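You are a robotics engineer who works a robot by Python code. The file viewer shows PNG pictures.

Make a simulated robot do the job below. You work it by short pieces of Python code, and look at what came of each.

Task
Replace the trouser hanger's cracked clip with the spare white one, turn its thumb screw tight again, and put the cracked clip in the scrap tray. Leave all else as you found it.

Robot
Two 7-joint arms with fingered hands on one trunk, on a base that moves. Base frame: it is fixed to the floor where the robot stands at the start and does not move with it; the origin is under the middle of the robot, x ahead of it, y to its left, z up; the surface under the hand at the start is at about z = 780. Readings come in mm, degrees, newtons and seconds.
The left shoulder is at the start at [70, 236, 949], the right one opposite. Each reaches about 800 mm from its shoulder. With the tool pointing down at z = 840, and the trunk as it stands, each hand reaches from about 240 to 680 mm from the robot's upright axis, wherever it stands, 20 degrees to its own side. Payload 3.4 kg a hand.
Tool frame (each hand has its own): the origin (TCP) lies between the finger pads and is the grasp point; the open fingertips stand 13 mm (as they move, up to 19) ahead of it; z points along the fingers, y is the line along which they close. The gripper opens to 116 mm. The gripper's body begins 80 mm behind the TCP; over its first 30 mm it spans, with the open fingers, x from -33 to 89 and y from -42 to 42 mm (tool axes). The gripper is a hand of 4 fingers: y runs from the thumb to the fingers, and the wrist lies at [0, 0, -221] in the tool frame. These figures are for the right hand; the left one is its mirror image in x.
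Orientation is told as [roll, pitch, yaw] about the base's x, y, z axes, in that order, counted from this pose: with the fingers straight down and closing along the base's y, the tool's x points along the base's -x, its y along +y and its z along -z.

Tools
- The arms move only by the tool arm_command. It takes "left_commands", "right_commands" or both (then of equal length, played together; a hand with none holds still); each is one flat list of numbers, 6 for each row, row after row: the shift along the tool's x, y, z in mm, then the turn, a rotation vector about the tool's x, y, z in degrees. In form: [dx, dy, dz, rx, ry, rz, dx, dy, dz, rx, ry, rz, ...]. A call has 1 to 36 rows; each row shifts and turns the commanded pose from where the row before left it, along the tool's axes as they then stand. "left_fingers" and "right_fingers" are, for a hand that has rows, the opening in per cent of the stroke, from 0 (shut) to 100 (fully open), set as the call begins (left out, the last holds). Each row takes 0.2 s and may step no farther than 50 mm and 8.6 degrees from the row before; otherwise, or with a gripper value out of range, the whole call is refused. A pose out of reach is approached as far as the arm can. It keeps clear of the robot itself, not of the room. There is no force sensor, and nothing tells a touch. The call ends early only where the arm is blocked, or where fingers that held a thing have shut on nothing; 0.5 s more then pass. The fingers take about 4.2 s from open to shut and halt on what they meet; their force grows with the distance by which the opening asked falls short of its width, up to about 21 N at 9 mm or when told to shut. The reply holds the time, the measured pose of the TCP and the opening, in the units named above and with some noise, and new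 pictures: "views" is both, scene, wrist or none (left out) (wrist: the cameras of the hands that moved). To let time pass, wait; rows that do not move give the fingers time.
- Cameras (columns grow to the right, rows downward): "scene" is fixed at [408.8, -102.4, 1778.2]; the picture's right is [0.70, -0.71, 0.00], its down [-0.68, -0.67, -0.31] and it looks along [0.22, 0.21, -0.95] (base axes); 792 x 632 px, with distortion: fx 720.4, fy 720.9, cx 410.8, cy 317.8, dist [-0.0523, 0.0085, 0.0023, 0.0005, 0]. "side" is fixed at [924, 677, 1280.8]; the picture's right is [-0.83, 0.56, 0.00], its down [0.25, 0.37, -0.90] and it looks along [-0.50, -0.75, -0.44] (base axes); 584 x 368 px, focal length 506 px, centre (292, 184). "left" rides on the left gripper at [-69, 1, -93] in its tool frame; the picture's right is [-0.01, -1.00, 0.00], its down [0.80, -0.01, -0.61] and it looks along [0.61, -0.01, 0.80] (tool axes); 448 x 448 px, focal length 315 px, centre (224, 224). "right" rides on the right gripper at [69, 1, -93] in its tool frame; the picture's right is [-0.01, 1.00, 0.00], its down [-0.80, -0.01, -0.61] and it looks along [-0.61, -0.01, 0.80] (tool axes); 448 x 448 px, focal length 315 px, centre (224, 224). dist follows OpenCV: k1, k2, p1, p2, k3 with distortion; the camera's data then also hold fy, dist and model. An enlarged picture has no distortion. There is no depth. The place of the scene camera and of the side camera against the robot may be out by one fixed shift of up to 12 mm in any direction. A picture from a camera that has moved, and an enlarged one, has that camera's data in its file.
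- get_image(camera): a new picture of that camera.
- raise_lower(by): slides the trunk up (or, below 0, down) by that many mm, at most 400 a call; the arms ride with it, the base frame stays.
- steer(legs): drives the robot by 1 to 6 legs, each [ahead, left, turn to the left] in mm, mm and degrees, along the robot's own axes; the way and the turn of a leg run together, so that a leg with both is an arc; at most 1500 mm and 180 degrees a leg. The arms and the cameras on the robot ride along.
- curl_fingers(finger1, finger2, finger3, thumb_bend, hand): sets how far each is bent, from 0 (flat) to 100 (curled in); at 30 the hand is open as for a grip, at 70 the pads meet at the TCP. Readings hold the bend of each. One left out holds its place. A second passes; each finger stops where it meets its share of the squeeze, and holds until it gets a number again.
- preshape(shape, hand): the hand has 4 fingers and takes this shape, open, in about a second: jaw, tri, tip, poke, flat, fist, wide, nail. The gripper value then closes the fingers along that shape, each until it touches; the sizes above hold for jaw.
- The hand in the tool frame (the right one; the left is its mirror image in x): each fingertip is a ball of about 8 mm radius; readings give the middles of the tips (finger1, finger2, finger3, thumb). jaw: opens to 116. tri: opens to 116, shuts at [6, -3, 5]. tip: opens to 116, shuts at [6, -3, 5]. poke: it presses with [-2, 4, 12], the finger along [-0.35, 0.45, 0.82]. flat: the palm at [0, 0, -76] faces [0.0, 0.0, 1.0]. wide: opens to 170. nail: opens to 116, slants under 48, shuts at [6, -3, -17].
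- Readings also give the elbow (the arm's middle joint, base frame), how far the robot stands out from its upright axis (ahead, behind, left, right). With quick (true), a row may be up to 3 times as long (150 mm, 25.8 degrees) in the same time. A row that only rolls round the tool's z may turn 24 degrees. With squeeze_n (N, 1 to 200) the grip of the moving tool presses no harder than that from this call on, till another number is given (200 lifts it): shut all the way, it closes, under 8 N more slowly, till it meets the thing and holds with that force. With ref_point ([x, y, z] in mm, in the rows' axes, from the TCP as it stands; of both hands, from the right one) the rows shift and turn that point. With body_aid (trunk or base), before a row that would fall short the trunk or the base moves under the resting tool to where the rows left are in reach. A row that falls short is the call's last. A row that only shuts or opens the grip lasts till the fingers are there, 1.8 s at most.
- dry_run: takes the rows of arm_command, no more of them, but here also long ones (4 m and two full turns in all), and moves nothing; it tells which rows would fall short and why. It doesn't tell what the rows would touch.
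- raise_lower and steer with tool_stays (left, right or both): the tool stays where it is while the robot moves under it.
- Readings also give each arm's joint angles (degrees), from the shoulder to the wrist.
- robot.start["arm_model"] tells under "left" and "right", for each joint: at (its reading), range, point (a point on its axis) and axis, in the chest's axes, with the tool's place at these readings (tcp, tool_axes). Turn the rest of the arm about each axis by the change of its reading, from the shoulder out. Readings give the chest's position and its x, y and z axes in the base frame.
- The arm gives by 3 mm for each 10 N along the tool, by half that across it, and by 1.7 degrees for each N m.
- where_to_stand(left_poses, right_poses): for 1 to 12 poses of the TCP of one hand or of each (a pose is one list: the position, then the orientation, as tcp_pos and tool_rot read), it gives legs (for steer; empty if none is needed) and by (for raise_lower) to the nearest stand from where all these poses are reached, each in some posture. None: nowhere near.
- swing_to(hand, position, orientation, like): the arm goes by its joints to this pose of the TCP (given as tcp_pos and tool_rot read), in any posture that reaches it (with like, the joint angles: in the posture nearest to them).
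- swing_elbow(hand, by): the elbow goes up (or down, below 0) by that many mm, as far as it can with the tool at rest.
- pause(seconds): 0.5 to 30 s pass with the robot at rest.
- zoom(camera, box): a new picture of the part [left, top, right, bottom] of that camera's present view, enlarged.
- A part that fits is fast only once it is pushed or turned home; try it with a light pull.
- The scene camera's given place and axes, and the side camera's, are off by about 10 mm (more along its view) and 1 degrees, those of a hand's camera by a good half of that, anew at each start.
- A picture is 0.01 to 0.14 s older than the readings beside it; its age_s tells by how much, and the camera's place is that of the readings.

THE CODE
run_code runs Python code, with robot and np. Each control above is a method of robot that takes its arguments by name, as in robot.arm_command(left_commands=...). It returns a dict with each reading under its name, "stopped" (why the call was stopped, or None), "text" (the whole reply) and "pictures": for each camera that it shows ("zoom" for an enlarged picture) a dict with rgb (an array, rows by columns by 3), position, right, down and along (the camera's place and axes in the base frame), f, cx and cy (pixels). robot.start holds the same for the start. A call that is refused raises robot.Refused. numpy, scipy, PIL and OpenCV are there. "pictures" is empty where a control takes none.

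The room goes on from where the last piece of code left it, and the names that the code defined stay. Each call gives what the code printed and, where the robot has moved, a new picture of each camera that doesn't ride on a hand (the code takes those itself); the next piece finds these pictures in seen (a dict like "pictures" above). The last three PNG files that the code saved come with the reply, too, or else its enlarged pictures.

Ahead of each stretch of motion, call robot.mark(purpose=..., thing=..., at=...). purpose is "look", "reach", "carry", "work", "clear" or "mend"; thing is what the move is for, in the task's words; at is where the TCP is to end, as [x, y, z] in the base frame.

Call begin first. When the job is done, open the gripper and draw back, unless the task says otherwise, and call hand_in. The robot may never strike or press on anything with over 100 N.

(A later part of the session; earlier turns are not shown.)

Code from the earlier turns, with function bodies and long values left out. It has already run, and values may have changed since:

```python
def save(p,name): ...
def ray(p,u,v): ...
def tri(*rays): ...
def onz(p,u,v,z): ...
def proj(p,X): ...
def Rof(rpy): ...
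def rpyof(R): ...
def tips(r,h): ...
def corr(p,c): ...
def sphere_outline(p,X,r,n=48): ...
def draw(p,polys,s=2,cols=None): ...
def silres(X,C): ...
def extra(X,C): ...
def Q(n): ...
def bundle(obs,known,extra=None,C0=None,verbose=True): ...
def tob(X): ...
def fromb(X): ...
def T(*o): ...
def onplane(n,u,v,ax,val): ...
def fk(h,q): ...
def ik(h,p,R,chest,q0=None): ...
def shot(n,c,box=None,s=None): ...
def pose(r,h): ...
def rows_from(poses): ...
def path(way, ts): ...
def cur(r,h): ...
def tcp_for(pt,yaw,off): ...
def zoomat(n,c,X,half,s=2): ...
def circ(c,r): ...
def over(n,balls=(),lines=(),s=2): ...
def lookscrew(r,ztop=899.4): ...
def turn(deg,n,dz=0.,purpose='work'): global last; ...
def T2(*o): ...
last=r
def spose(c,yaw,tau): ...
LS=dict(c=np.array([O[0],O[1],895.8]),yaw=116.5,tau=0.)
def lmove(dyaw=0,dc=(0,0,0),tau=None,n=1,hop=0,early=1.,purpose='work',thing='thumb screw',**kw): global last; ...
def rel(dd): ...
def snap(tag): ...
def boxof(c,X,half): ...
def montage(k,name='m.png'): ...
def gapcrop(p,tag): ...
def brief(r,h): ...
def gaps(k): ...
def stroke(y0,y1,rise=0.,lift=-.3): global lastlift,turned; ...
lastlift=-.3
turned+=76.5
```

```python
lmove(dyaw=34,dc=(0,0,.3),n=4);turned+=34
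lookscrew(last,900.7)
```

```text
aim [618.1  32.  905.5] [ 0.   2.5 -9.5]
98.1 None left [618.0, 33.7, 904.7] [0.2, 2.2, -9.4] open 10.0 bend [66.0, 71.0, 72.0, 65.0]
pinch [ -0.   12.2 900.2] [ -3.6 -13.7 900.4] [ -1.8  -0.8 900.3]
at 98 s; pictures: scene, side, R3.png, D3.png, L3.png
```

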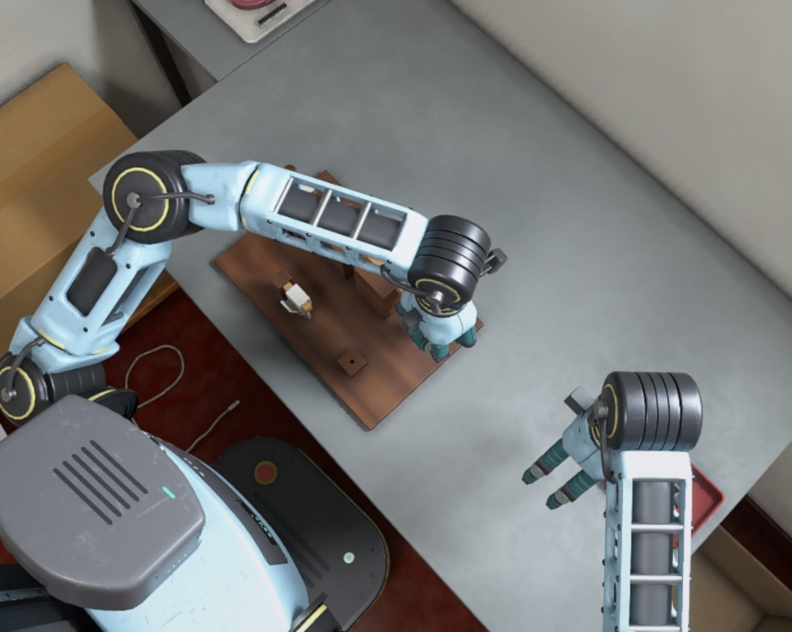

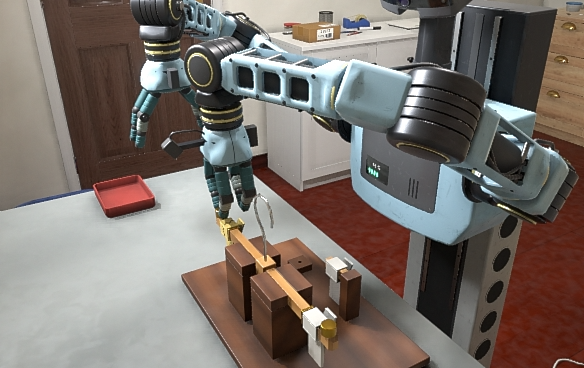

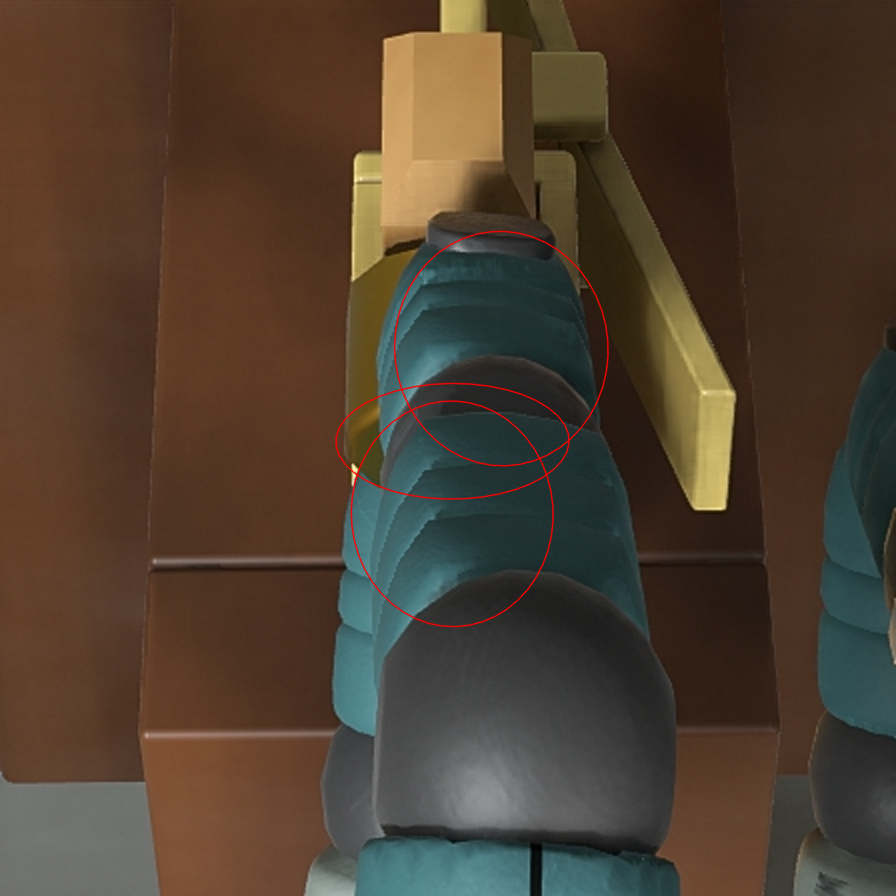

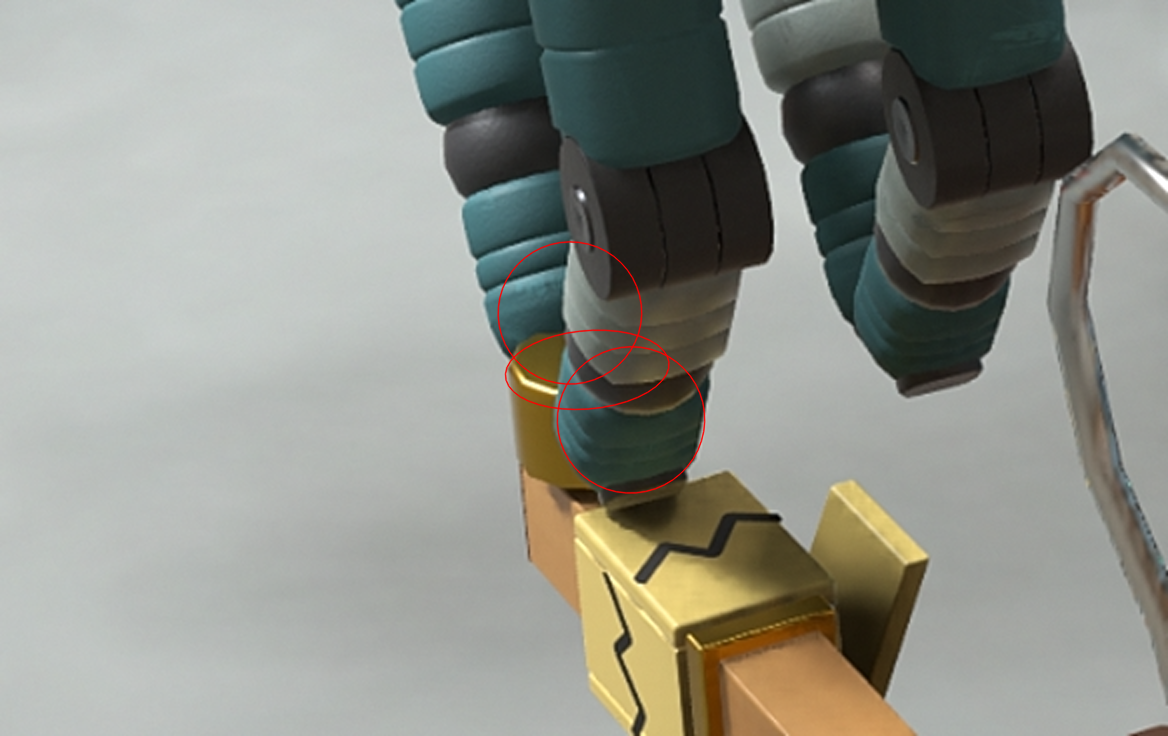

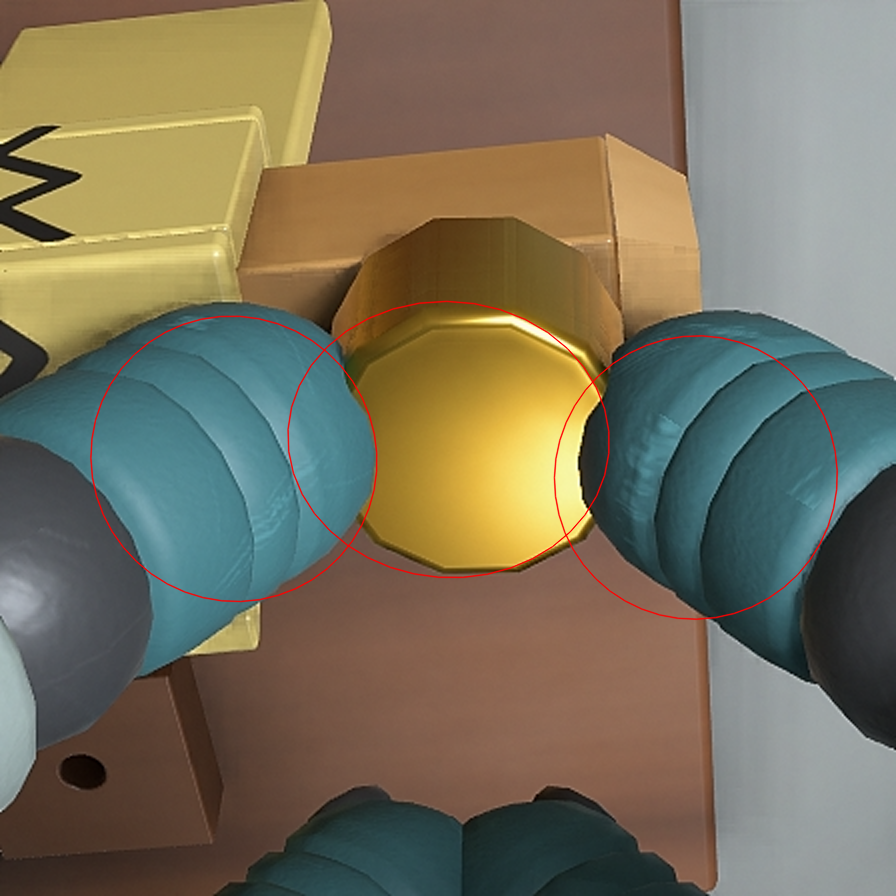

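```python
lmove(dyaw=96,dc=(0.3,0,1.5),n=12);turned+=96
print(turned);lookscrew(last,901.5)
```

```text
aim [635.8  10.1 907. ] [ 0.   2.5 86.5]
101.1 None left [636.9, 12.9, 907.1] [-0.1, 2.6, 86.7] open 10.1 bend [67.0, 71.0, 72.0, 65.0]
771.0
pinch [-13.7  -0.3 902.4] [ 13.8  -0.9 902.6] [  0.1  -0.6 902.5]
at 101 s; pictures: scene, side, R3.png, D3.png, L3.png
```

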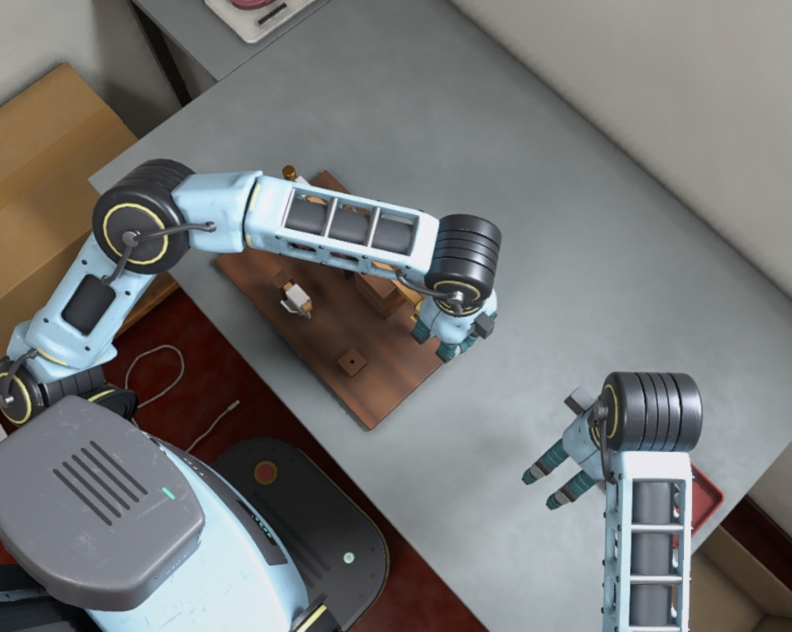

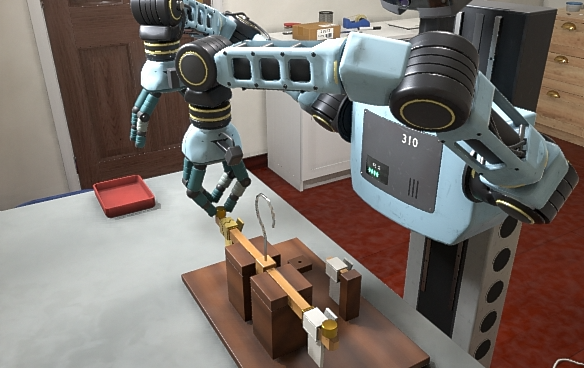

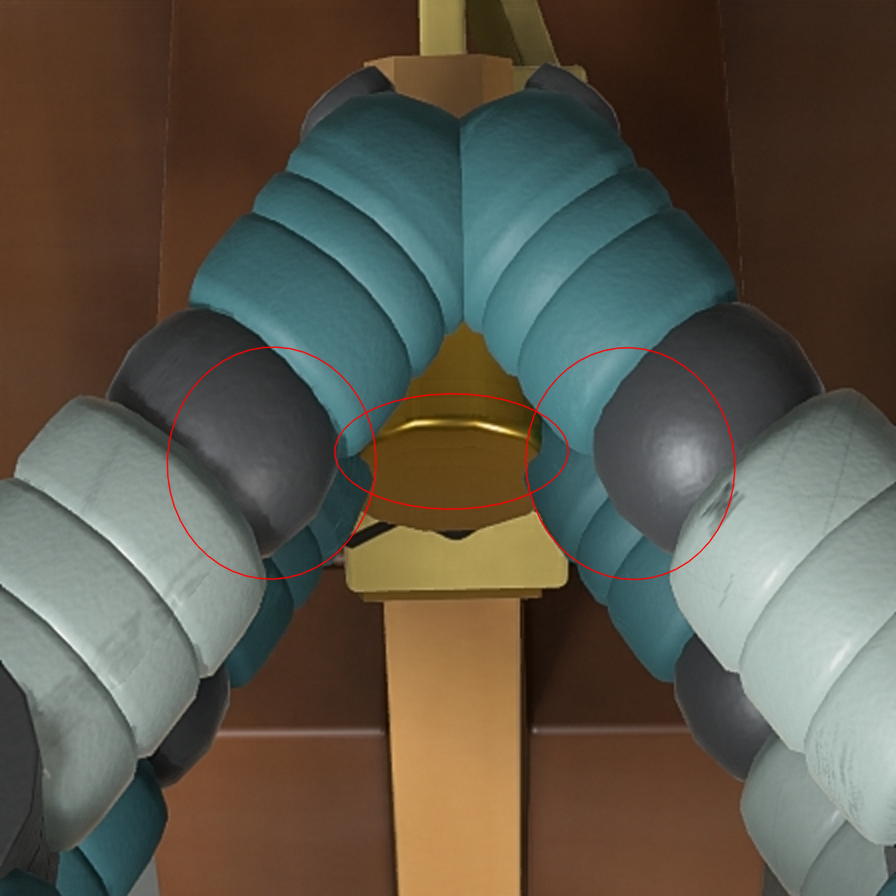

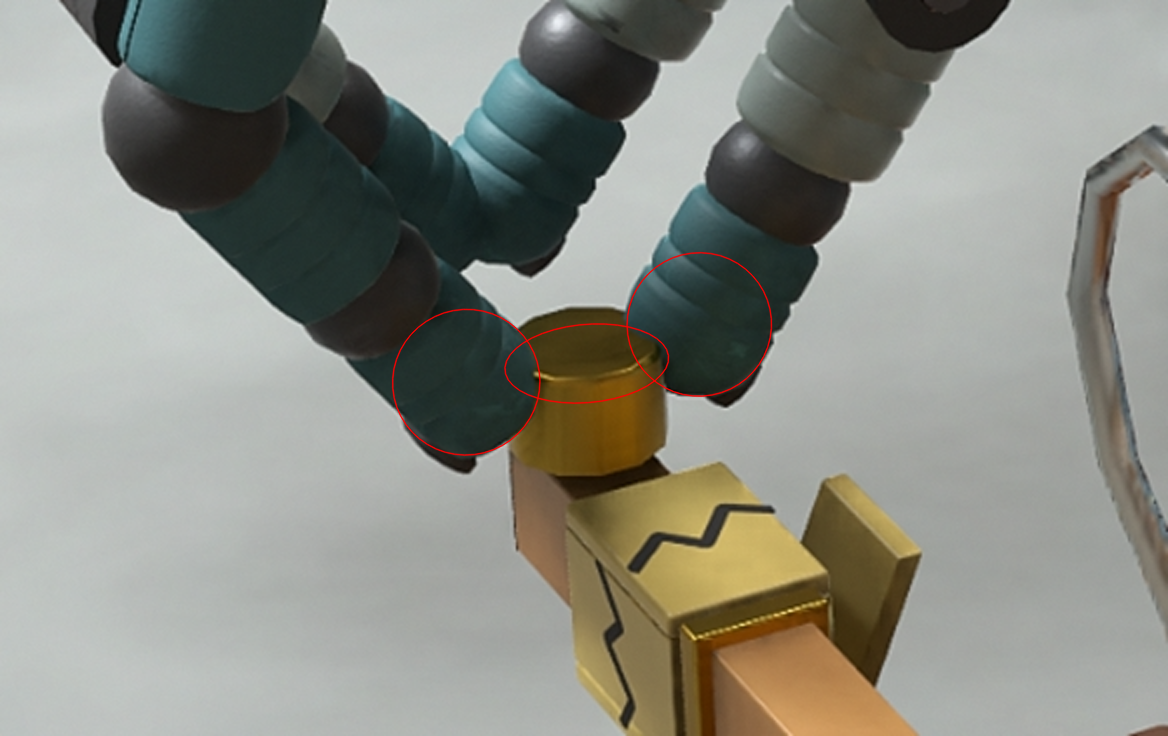

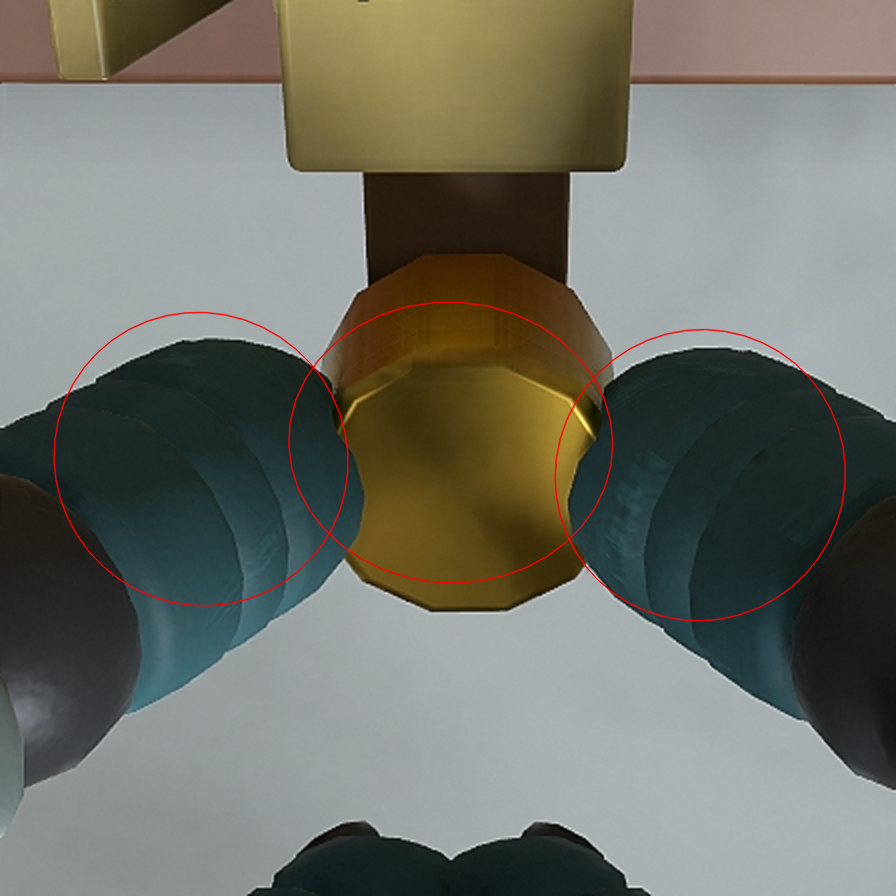

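```python
print(last['left_joint angles'])
lmove(dyaw=110,dc=(-0.3,0.3,-.2),n=13);turned+=110
print(turned,last['left_joint angles']);lookscrew(last,901.5)
```

```text
[133.4, -1.3, -115.8, 69.5, -39.3, 83.8, 55.2]
aim [654.6  34.5 906.8] [   0.     2.5 -163.5]
104.1 None left [655.5, 34.9, 906.9] [-0.2, 2.9, -163.4] open 10.0 bend [67.0, 71.0, 72.0, 65.0]
881.0 [142.1, -6.5, -131.1, 68.9, -26.9, 79.9, 155.5]
pinch [  4.1 -13.8 903.1] [ -4.2  12.  902.6] [ -0.1  -0.9 902.8]
at 104 s; pictures: scene, side, R3.png, D3.png, L3.png
```

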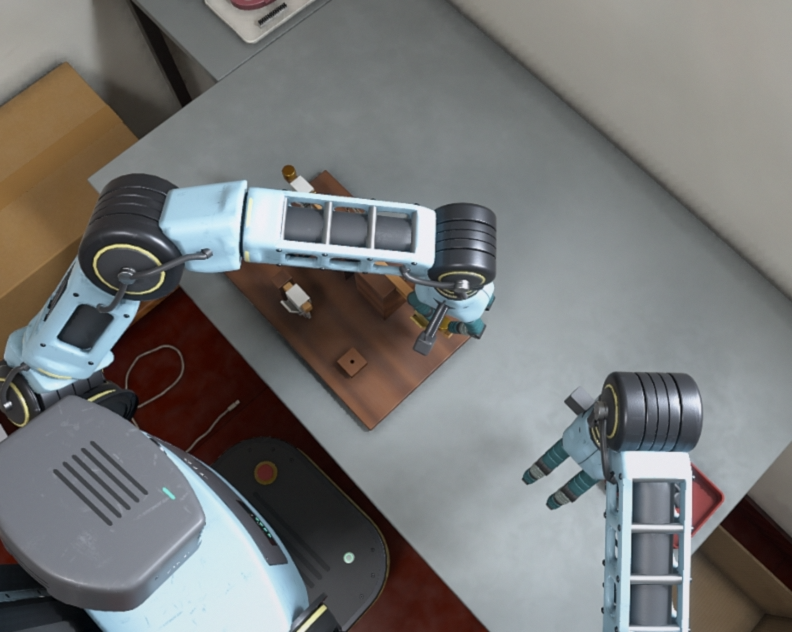

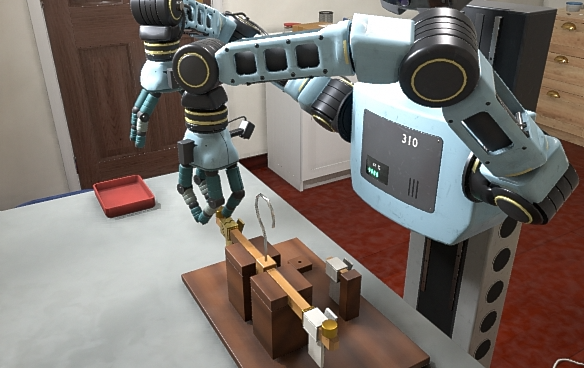

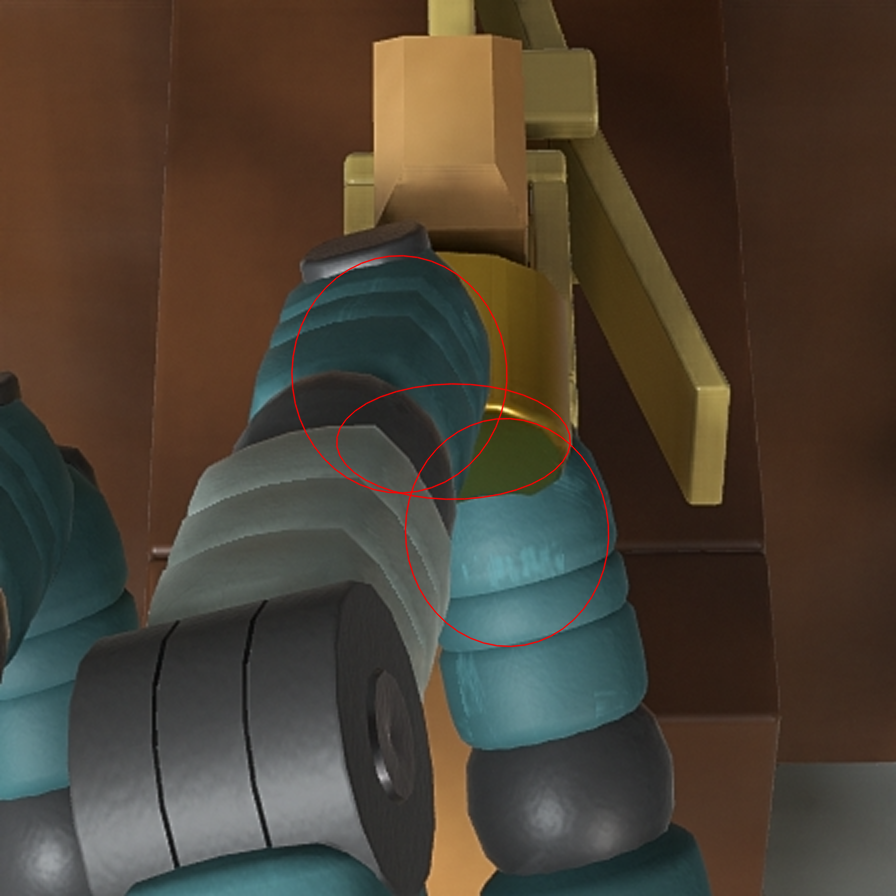

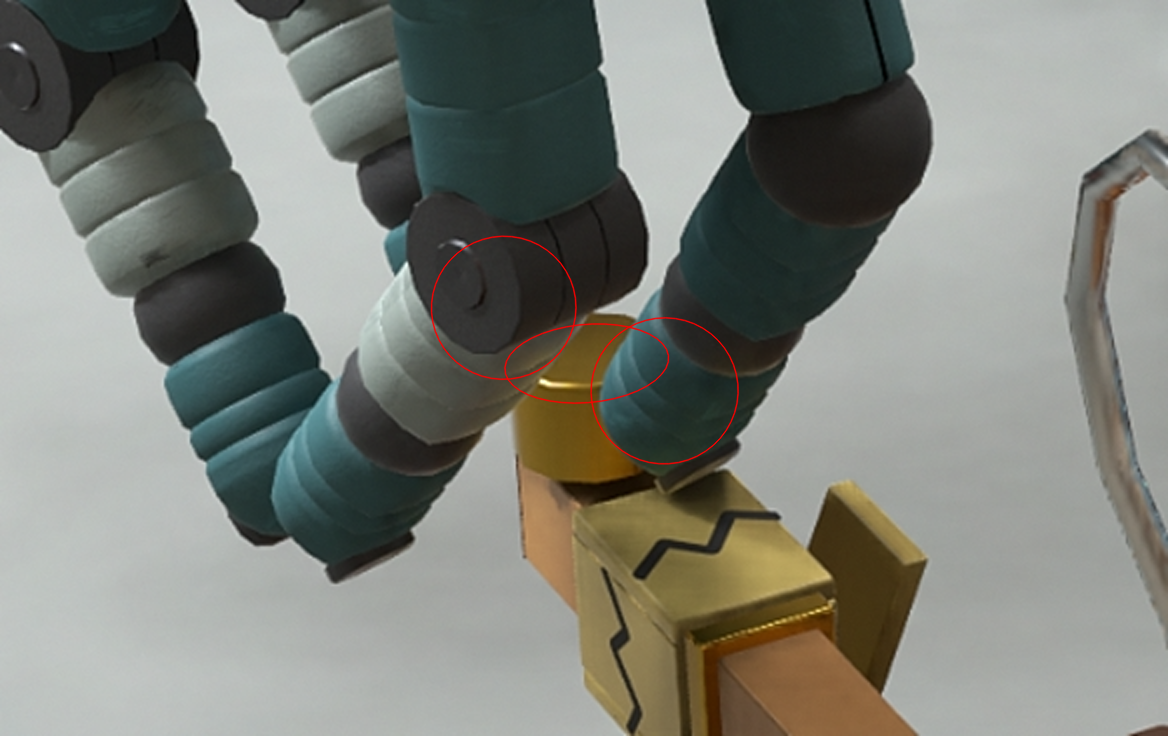

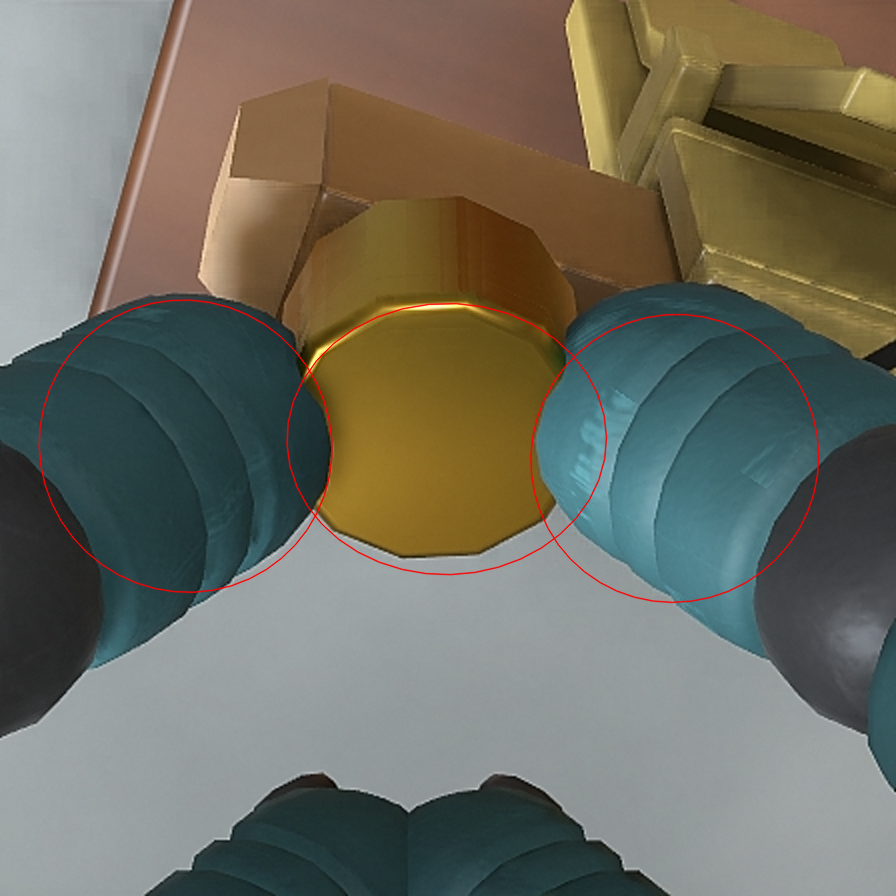

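```python
lmove(left_fingers=23,purpose='reach')
lmove(dyaw=-120-LS['yaw'],dc=(0,0,-1.0),n=15,hop=2,quick=True,purpose='reach')
lookscrew(last,901.4)
```

```text
aim [654.6  34.5 906.8] [   0.     2.5 -163.5]
105.2 None left [655.4, 34.7, 907.0] [-0.2, 2.9, -163.5] open 29.2 bend [61.0, 61.0, 61.0, 60.0]
aim [646.   45.4 905.8] [   0.     2.5 -120. ]
108.8 None left [646.9, 47.4, 904.5] [0.3, 2.7, -119.9] open 28.8 bend [61.0, 61.0, 61.0, 60.0]
pinch [ 18.8 -10.8 899.4] [-18.9   9.8 900. ] [ -0.1  -0.5 899.7]
at 109 s; pictures: scene, side, R3.png, D3.png, L3.png
```

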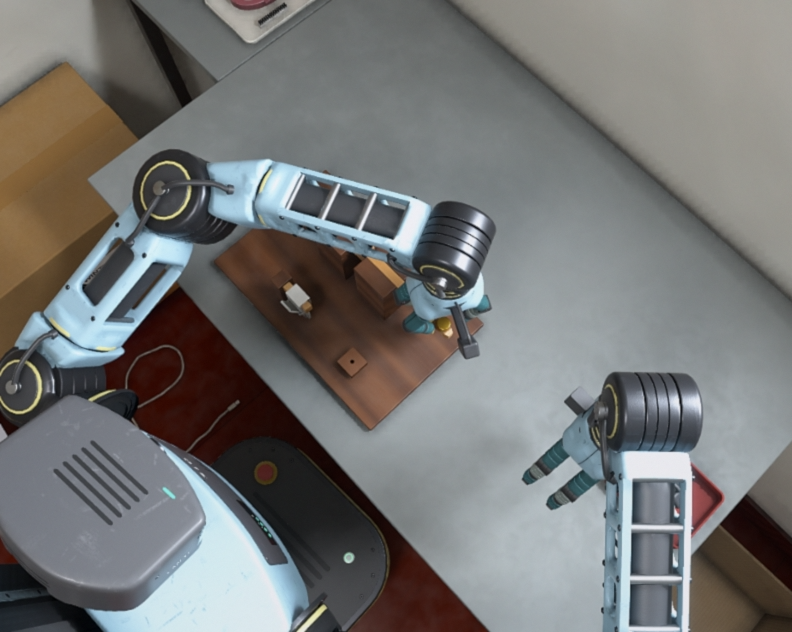

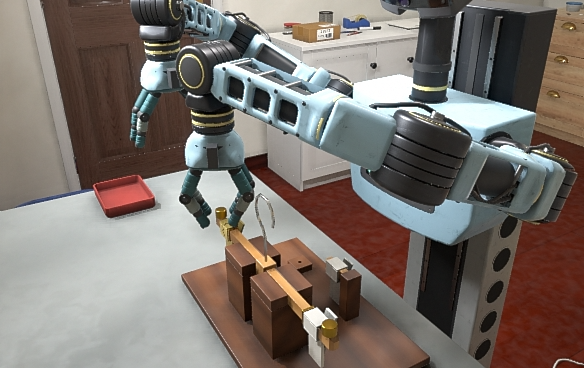

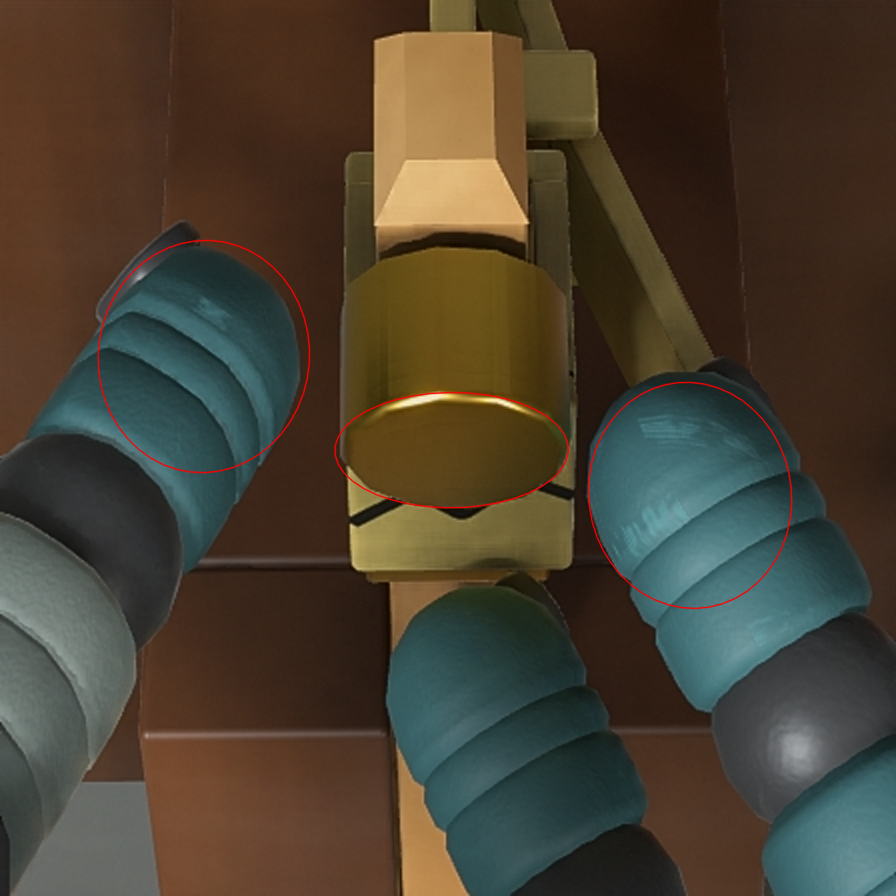

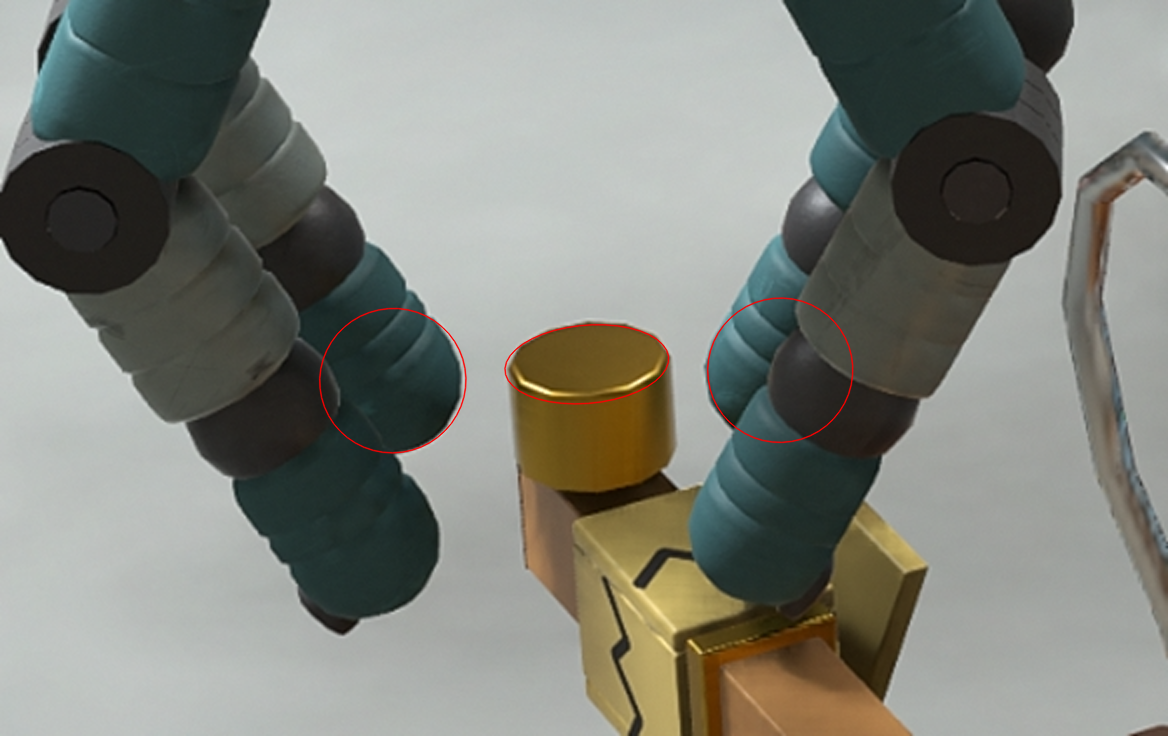

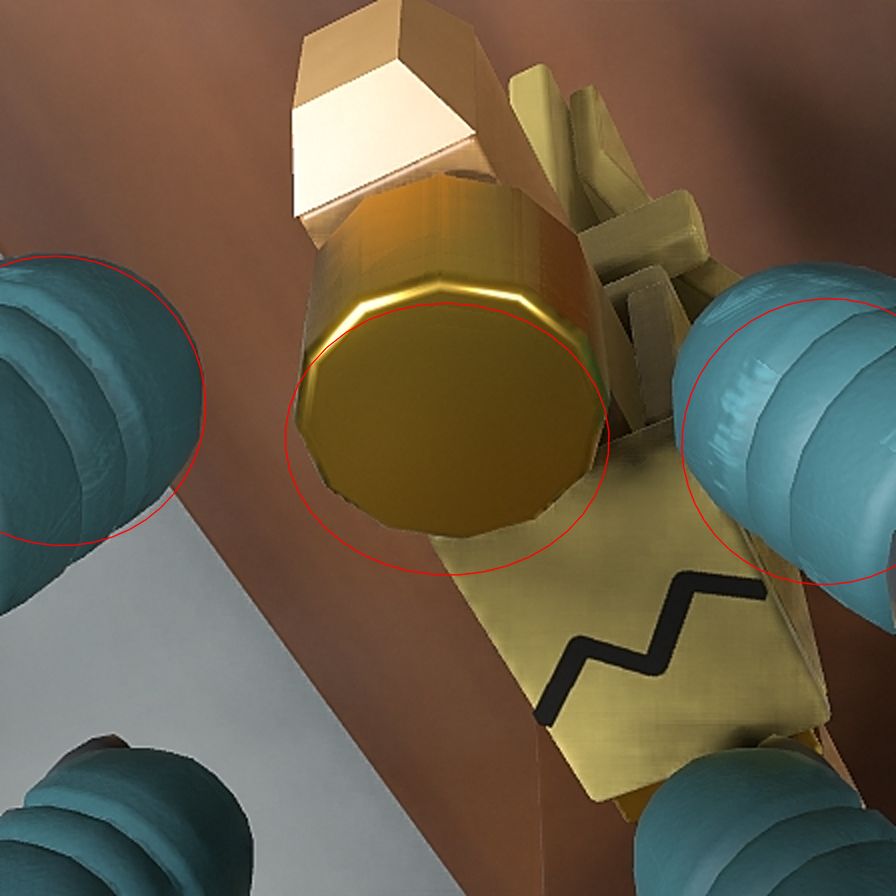

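```python
lmove(dyaw=-8,dc=(0,0,.9),n=1,purpose='reach')
print(last['left_joint angles']);lookscrew(last,901.4)
```

```text
aim [648.2  43.9 906.7] [   0.     2.5 -128. ]
109.6 None left [649.3, 46.6, 906.2] [0.0, 2.8, -128.0] open 28.8 bend [61.0, 61.0, 61.0, 60.0]
[112.3, 5.6, -86.5, 71.3, -73.1, 103.3, -150.0]
pinch [ 17.3 -12.7 901. ] [-17.   13.  901.7] [  0.1   0.1 901.4]
at 110 s; pictures: scene, side, R3.png, D3.png, L3.png
```

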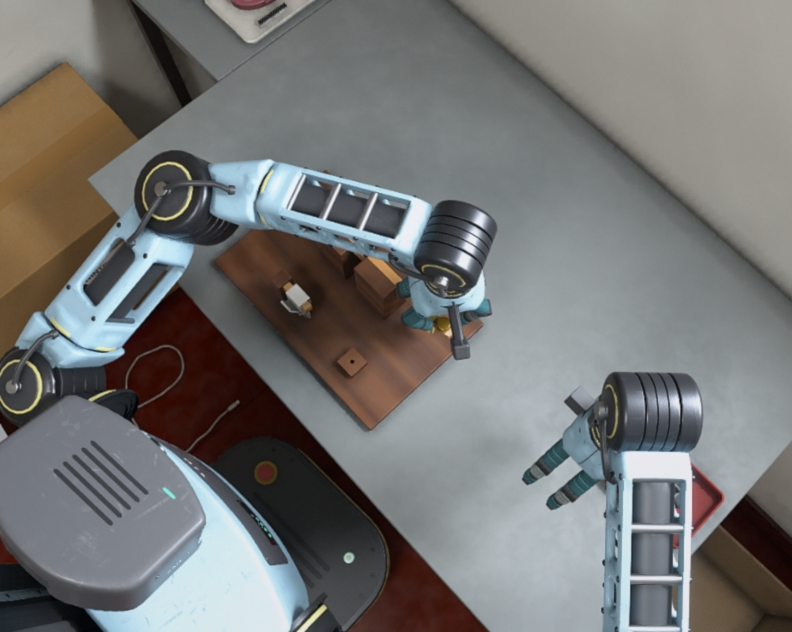

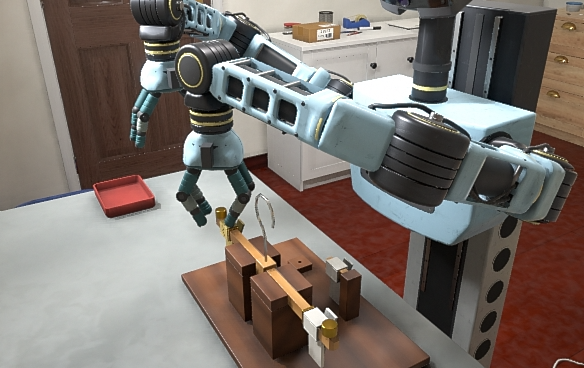

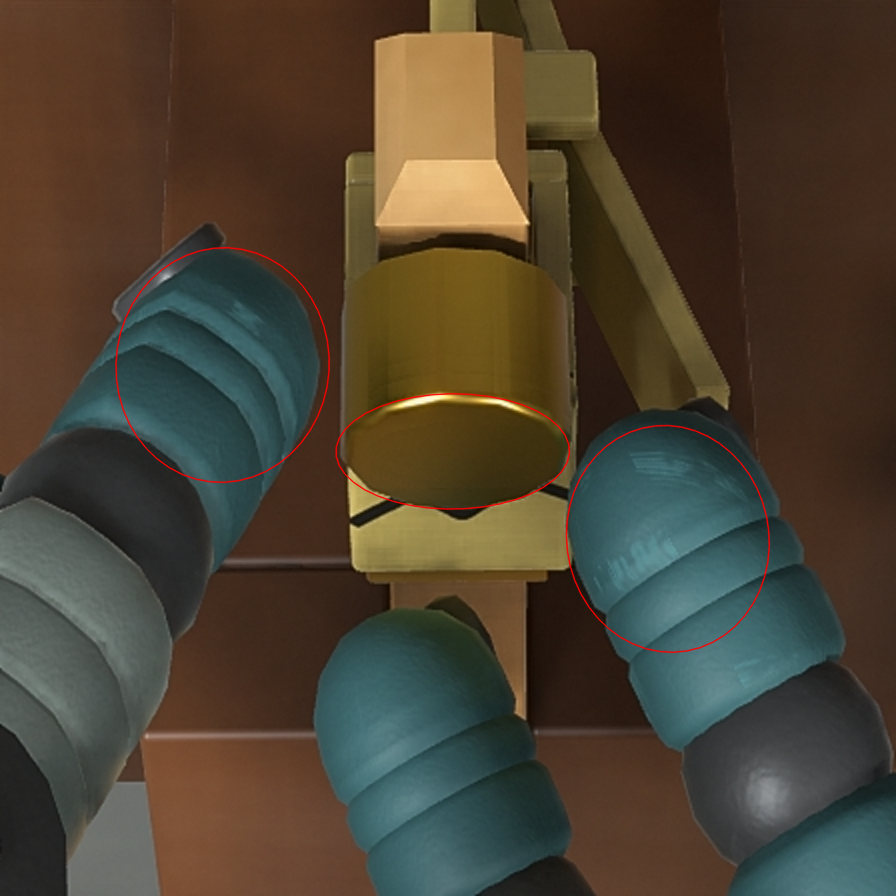

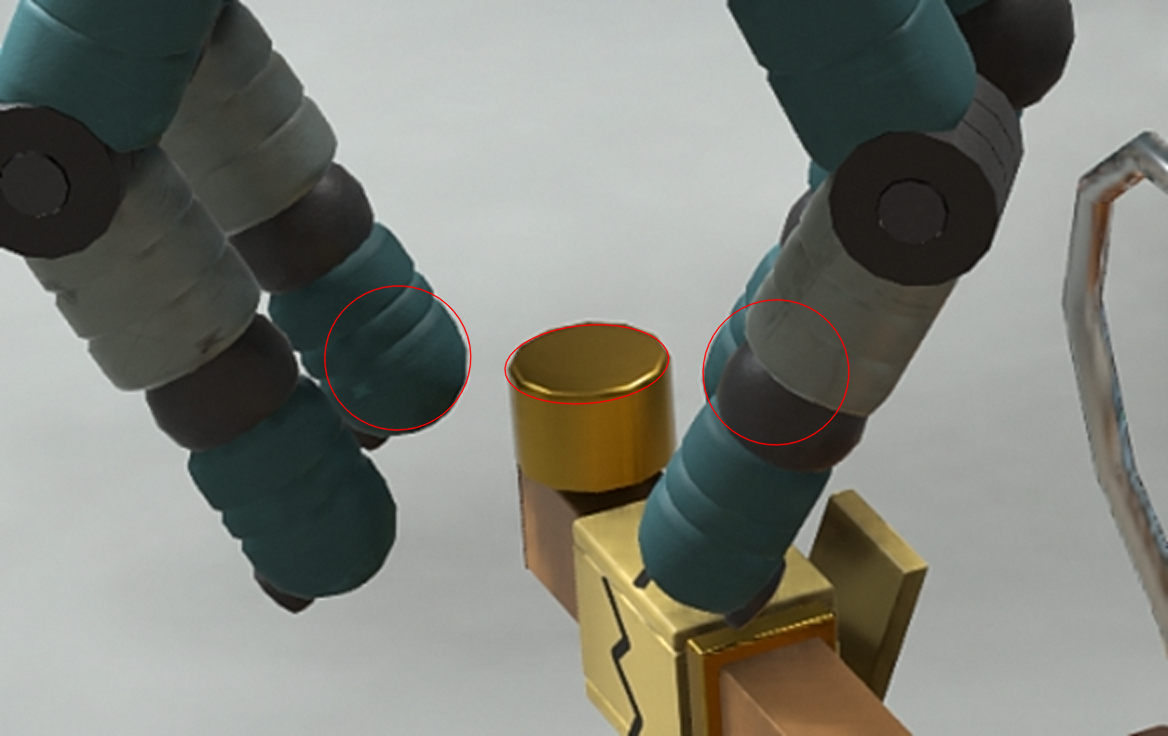

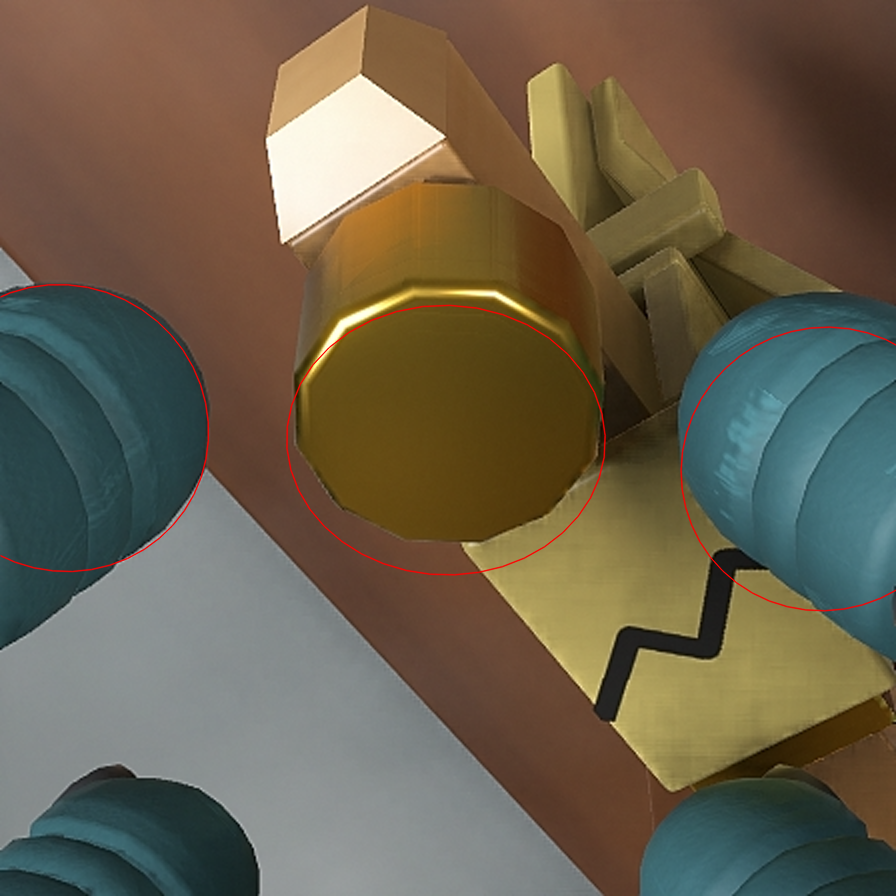

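```python
Ry=Rof([0,0,LS['yaw']])
lmove(dc=Ry@[-.8,0,0],purpose='reach')
lmove(left_fingers=0)
lmove(dyaw=189.5,dc=(0,0,.8),n=23);turned+=189.5
print(turned);lookscrew(last,901.4)
```

```text
aim [647.7  43.3 906.7] [   0.     2.5 -128. ]
110.0 None left [649.5, 45.7, 904.3] [0.0, 2.8, -128.0] open 28.8 bend [61.0, 61.0, 61.0, 60.0]
aim [647.7  43.3 906.7] [   0.     2.5 -128. ]
112.1 None left [649.5, 45.8, 904.1] [0.1, 2.8, -127.9] open 11.1 bend [66.0, 72.0, 71.0, 64.0]
aim [627.2  12.  907.5] [ 0.   2.5 61.5]
117.2 None left [628.5, 14.5, 905.9] [0.0, 2.3, 61.7] open 11.2 bend [66.0, 72.0, 71.0, 64.0]
1070.5
pinch [-13.4   5.3 901.3] [  9.7  -8.1 902.4] [ -1.9  -1.4 901.9]
at 117 s; pictures: scene, side, R3.png, D3.png, L3.png
```

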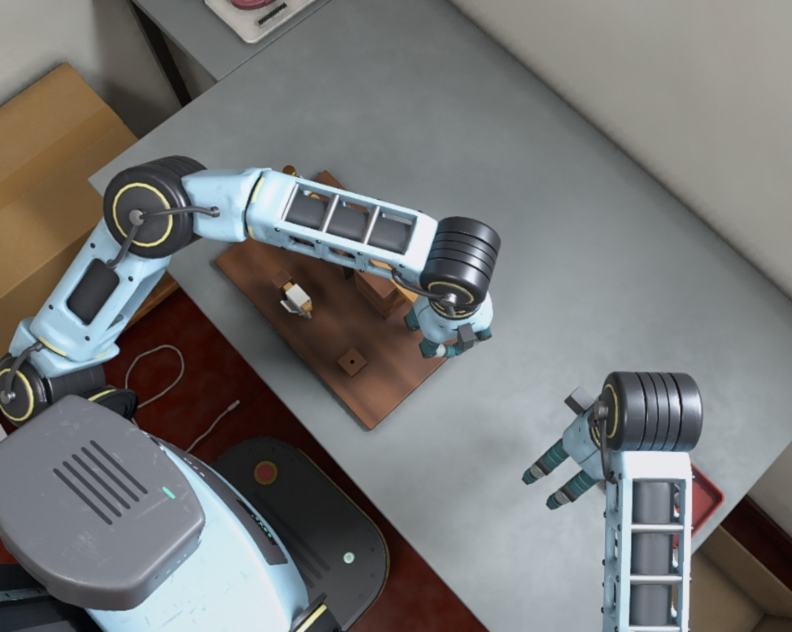

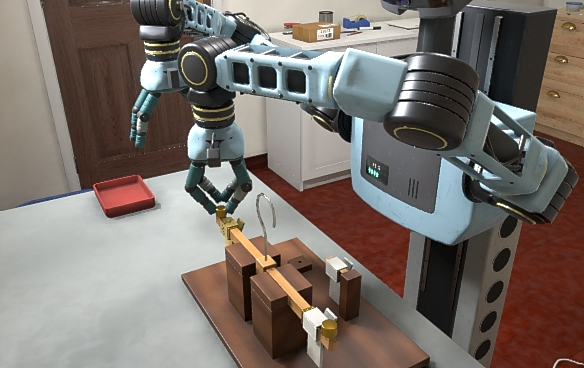

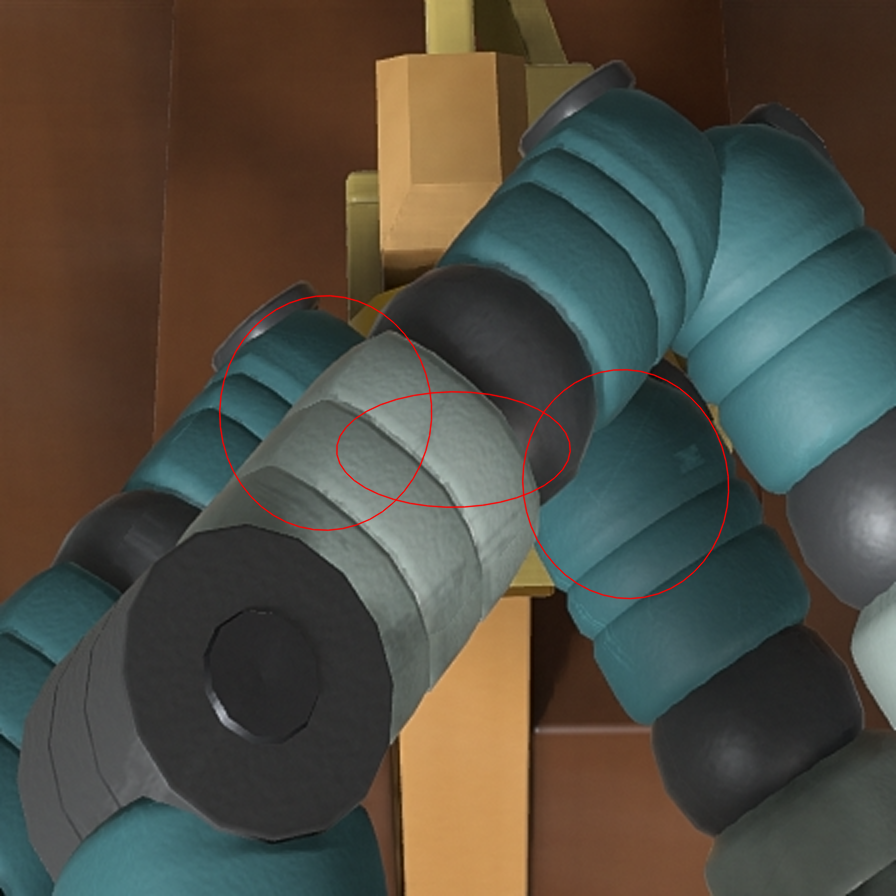

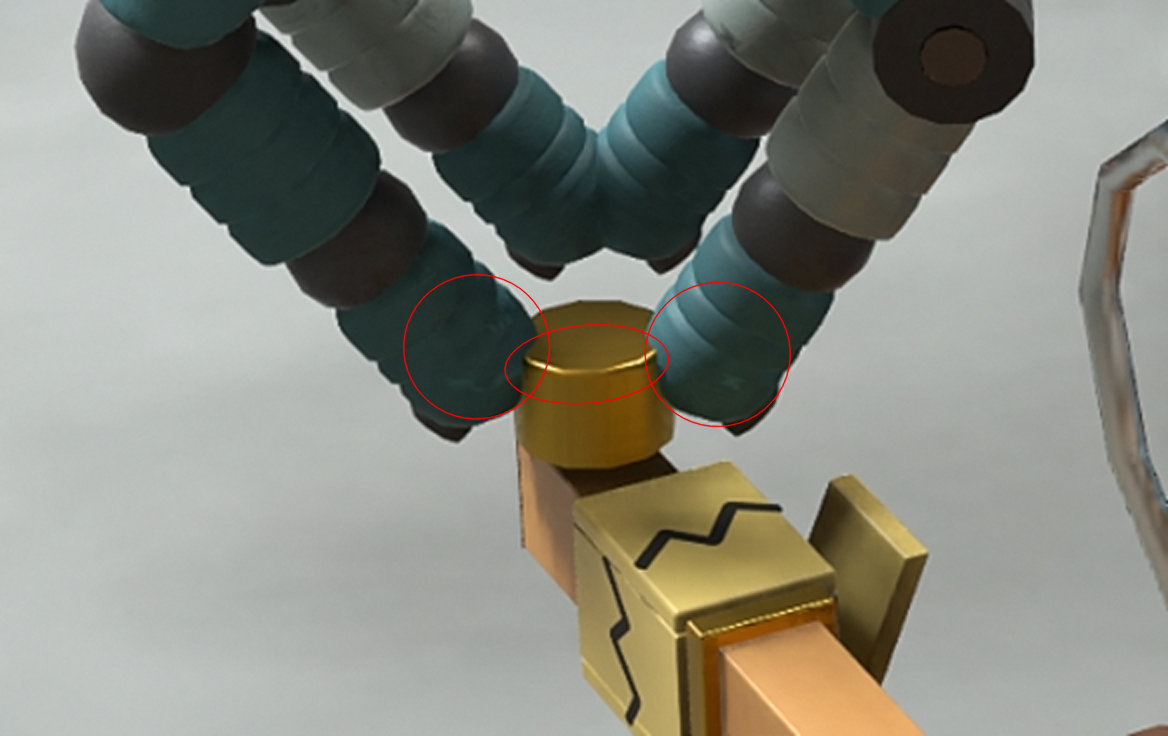

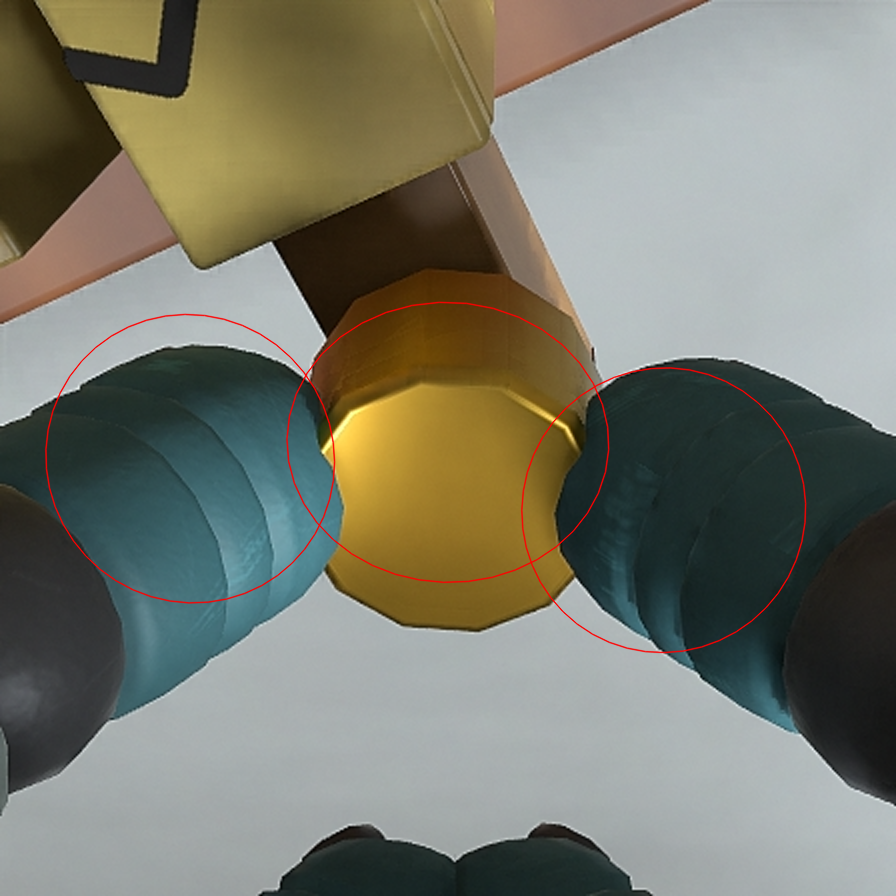

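```python
lmove(dyaw=136,dc=(0.4,0.2,0),n=16);turned+=136
print(turned,last['left_joint angles']);lookscrew(last,901.4)
```

```text
aim [654.4  34.4 907.5] [   0.     2.5 -162.5]
121.3 None left [654.1, 35.0, 905.9] [-0.1, 2.5, -162.4] open 11.2 bend [67.0, 72.0, 71.0, 64.0]
1206.5 [141.9, -6.3, -131.0, 69.2, -26.9, 79.7, 156.7]
pinch [  3.2 -16.  901.2] [ -5.9  11.  902.3] [ -1.4  -2.5 901.8]
at 121 s; pictures: scene, side, R3.png, D3.png, L3.png
```

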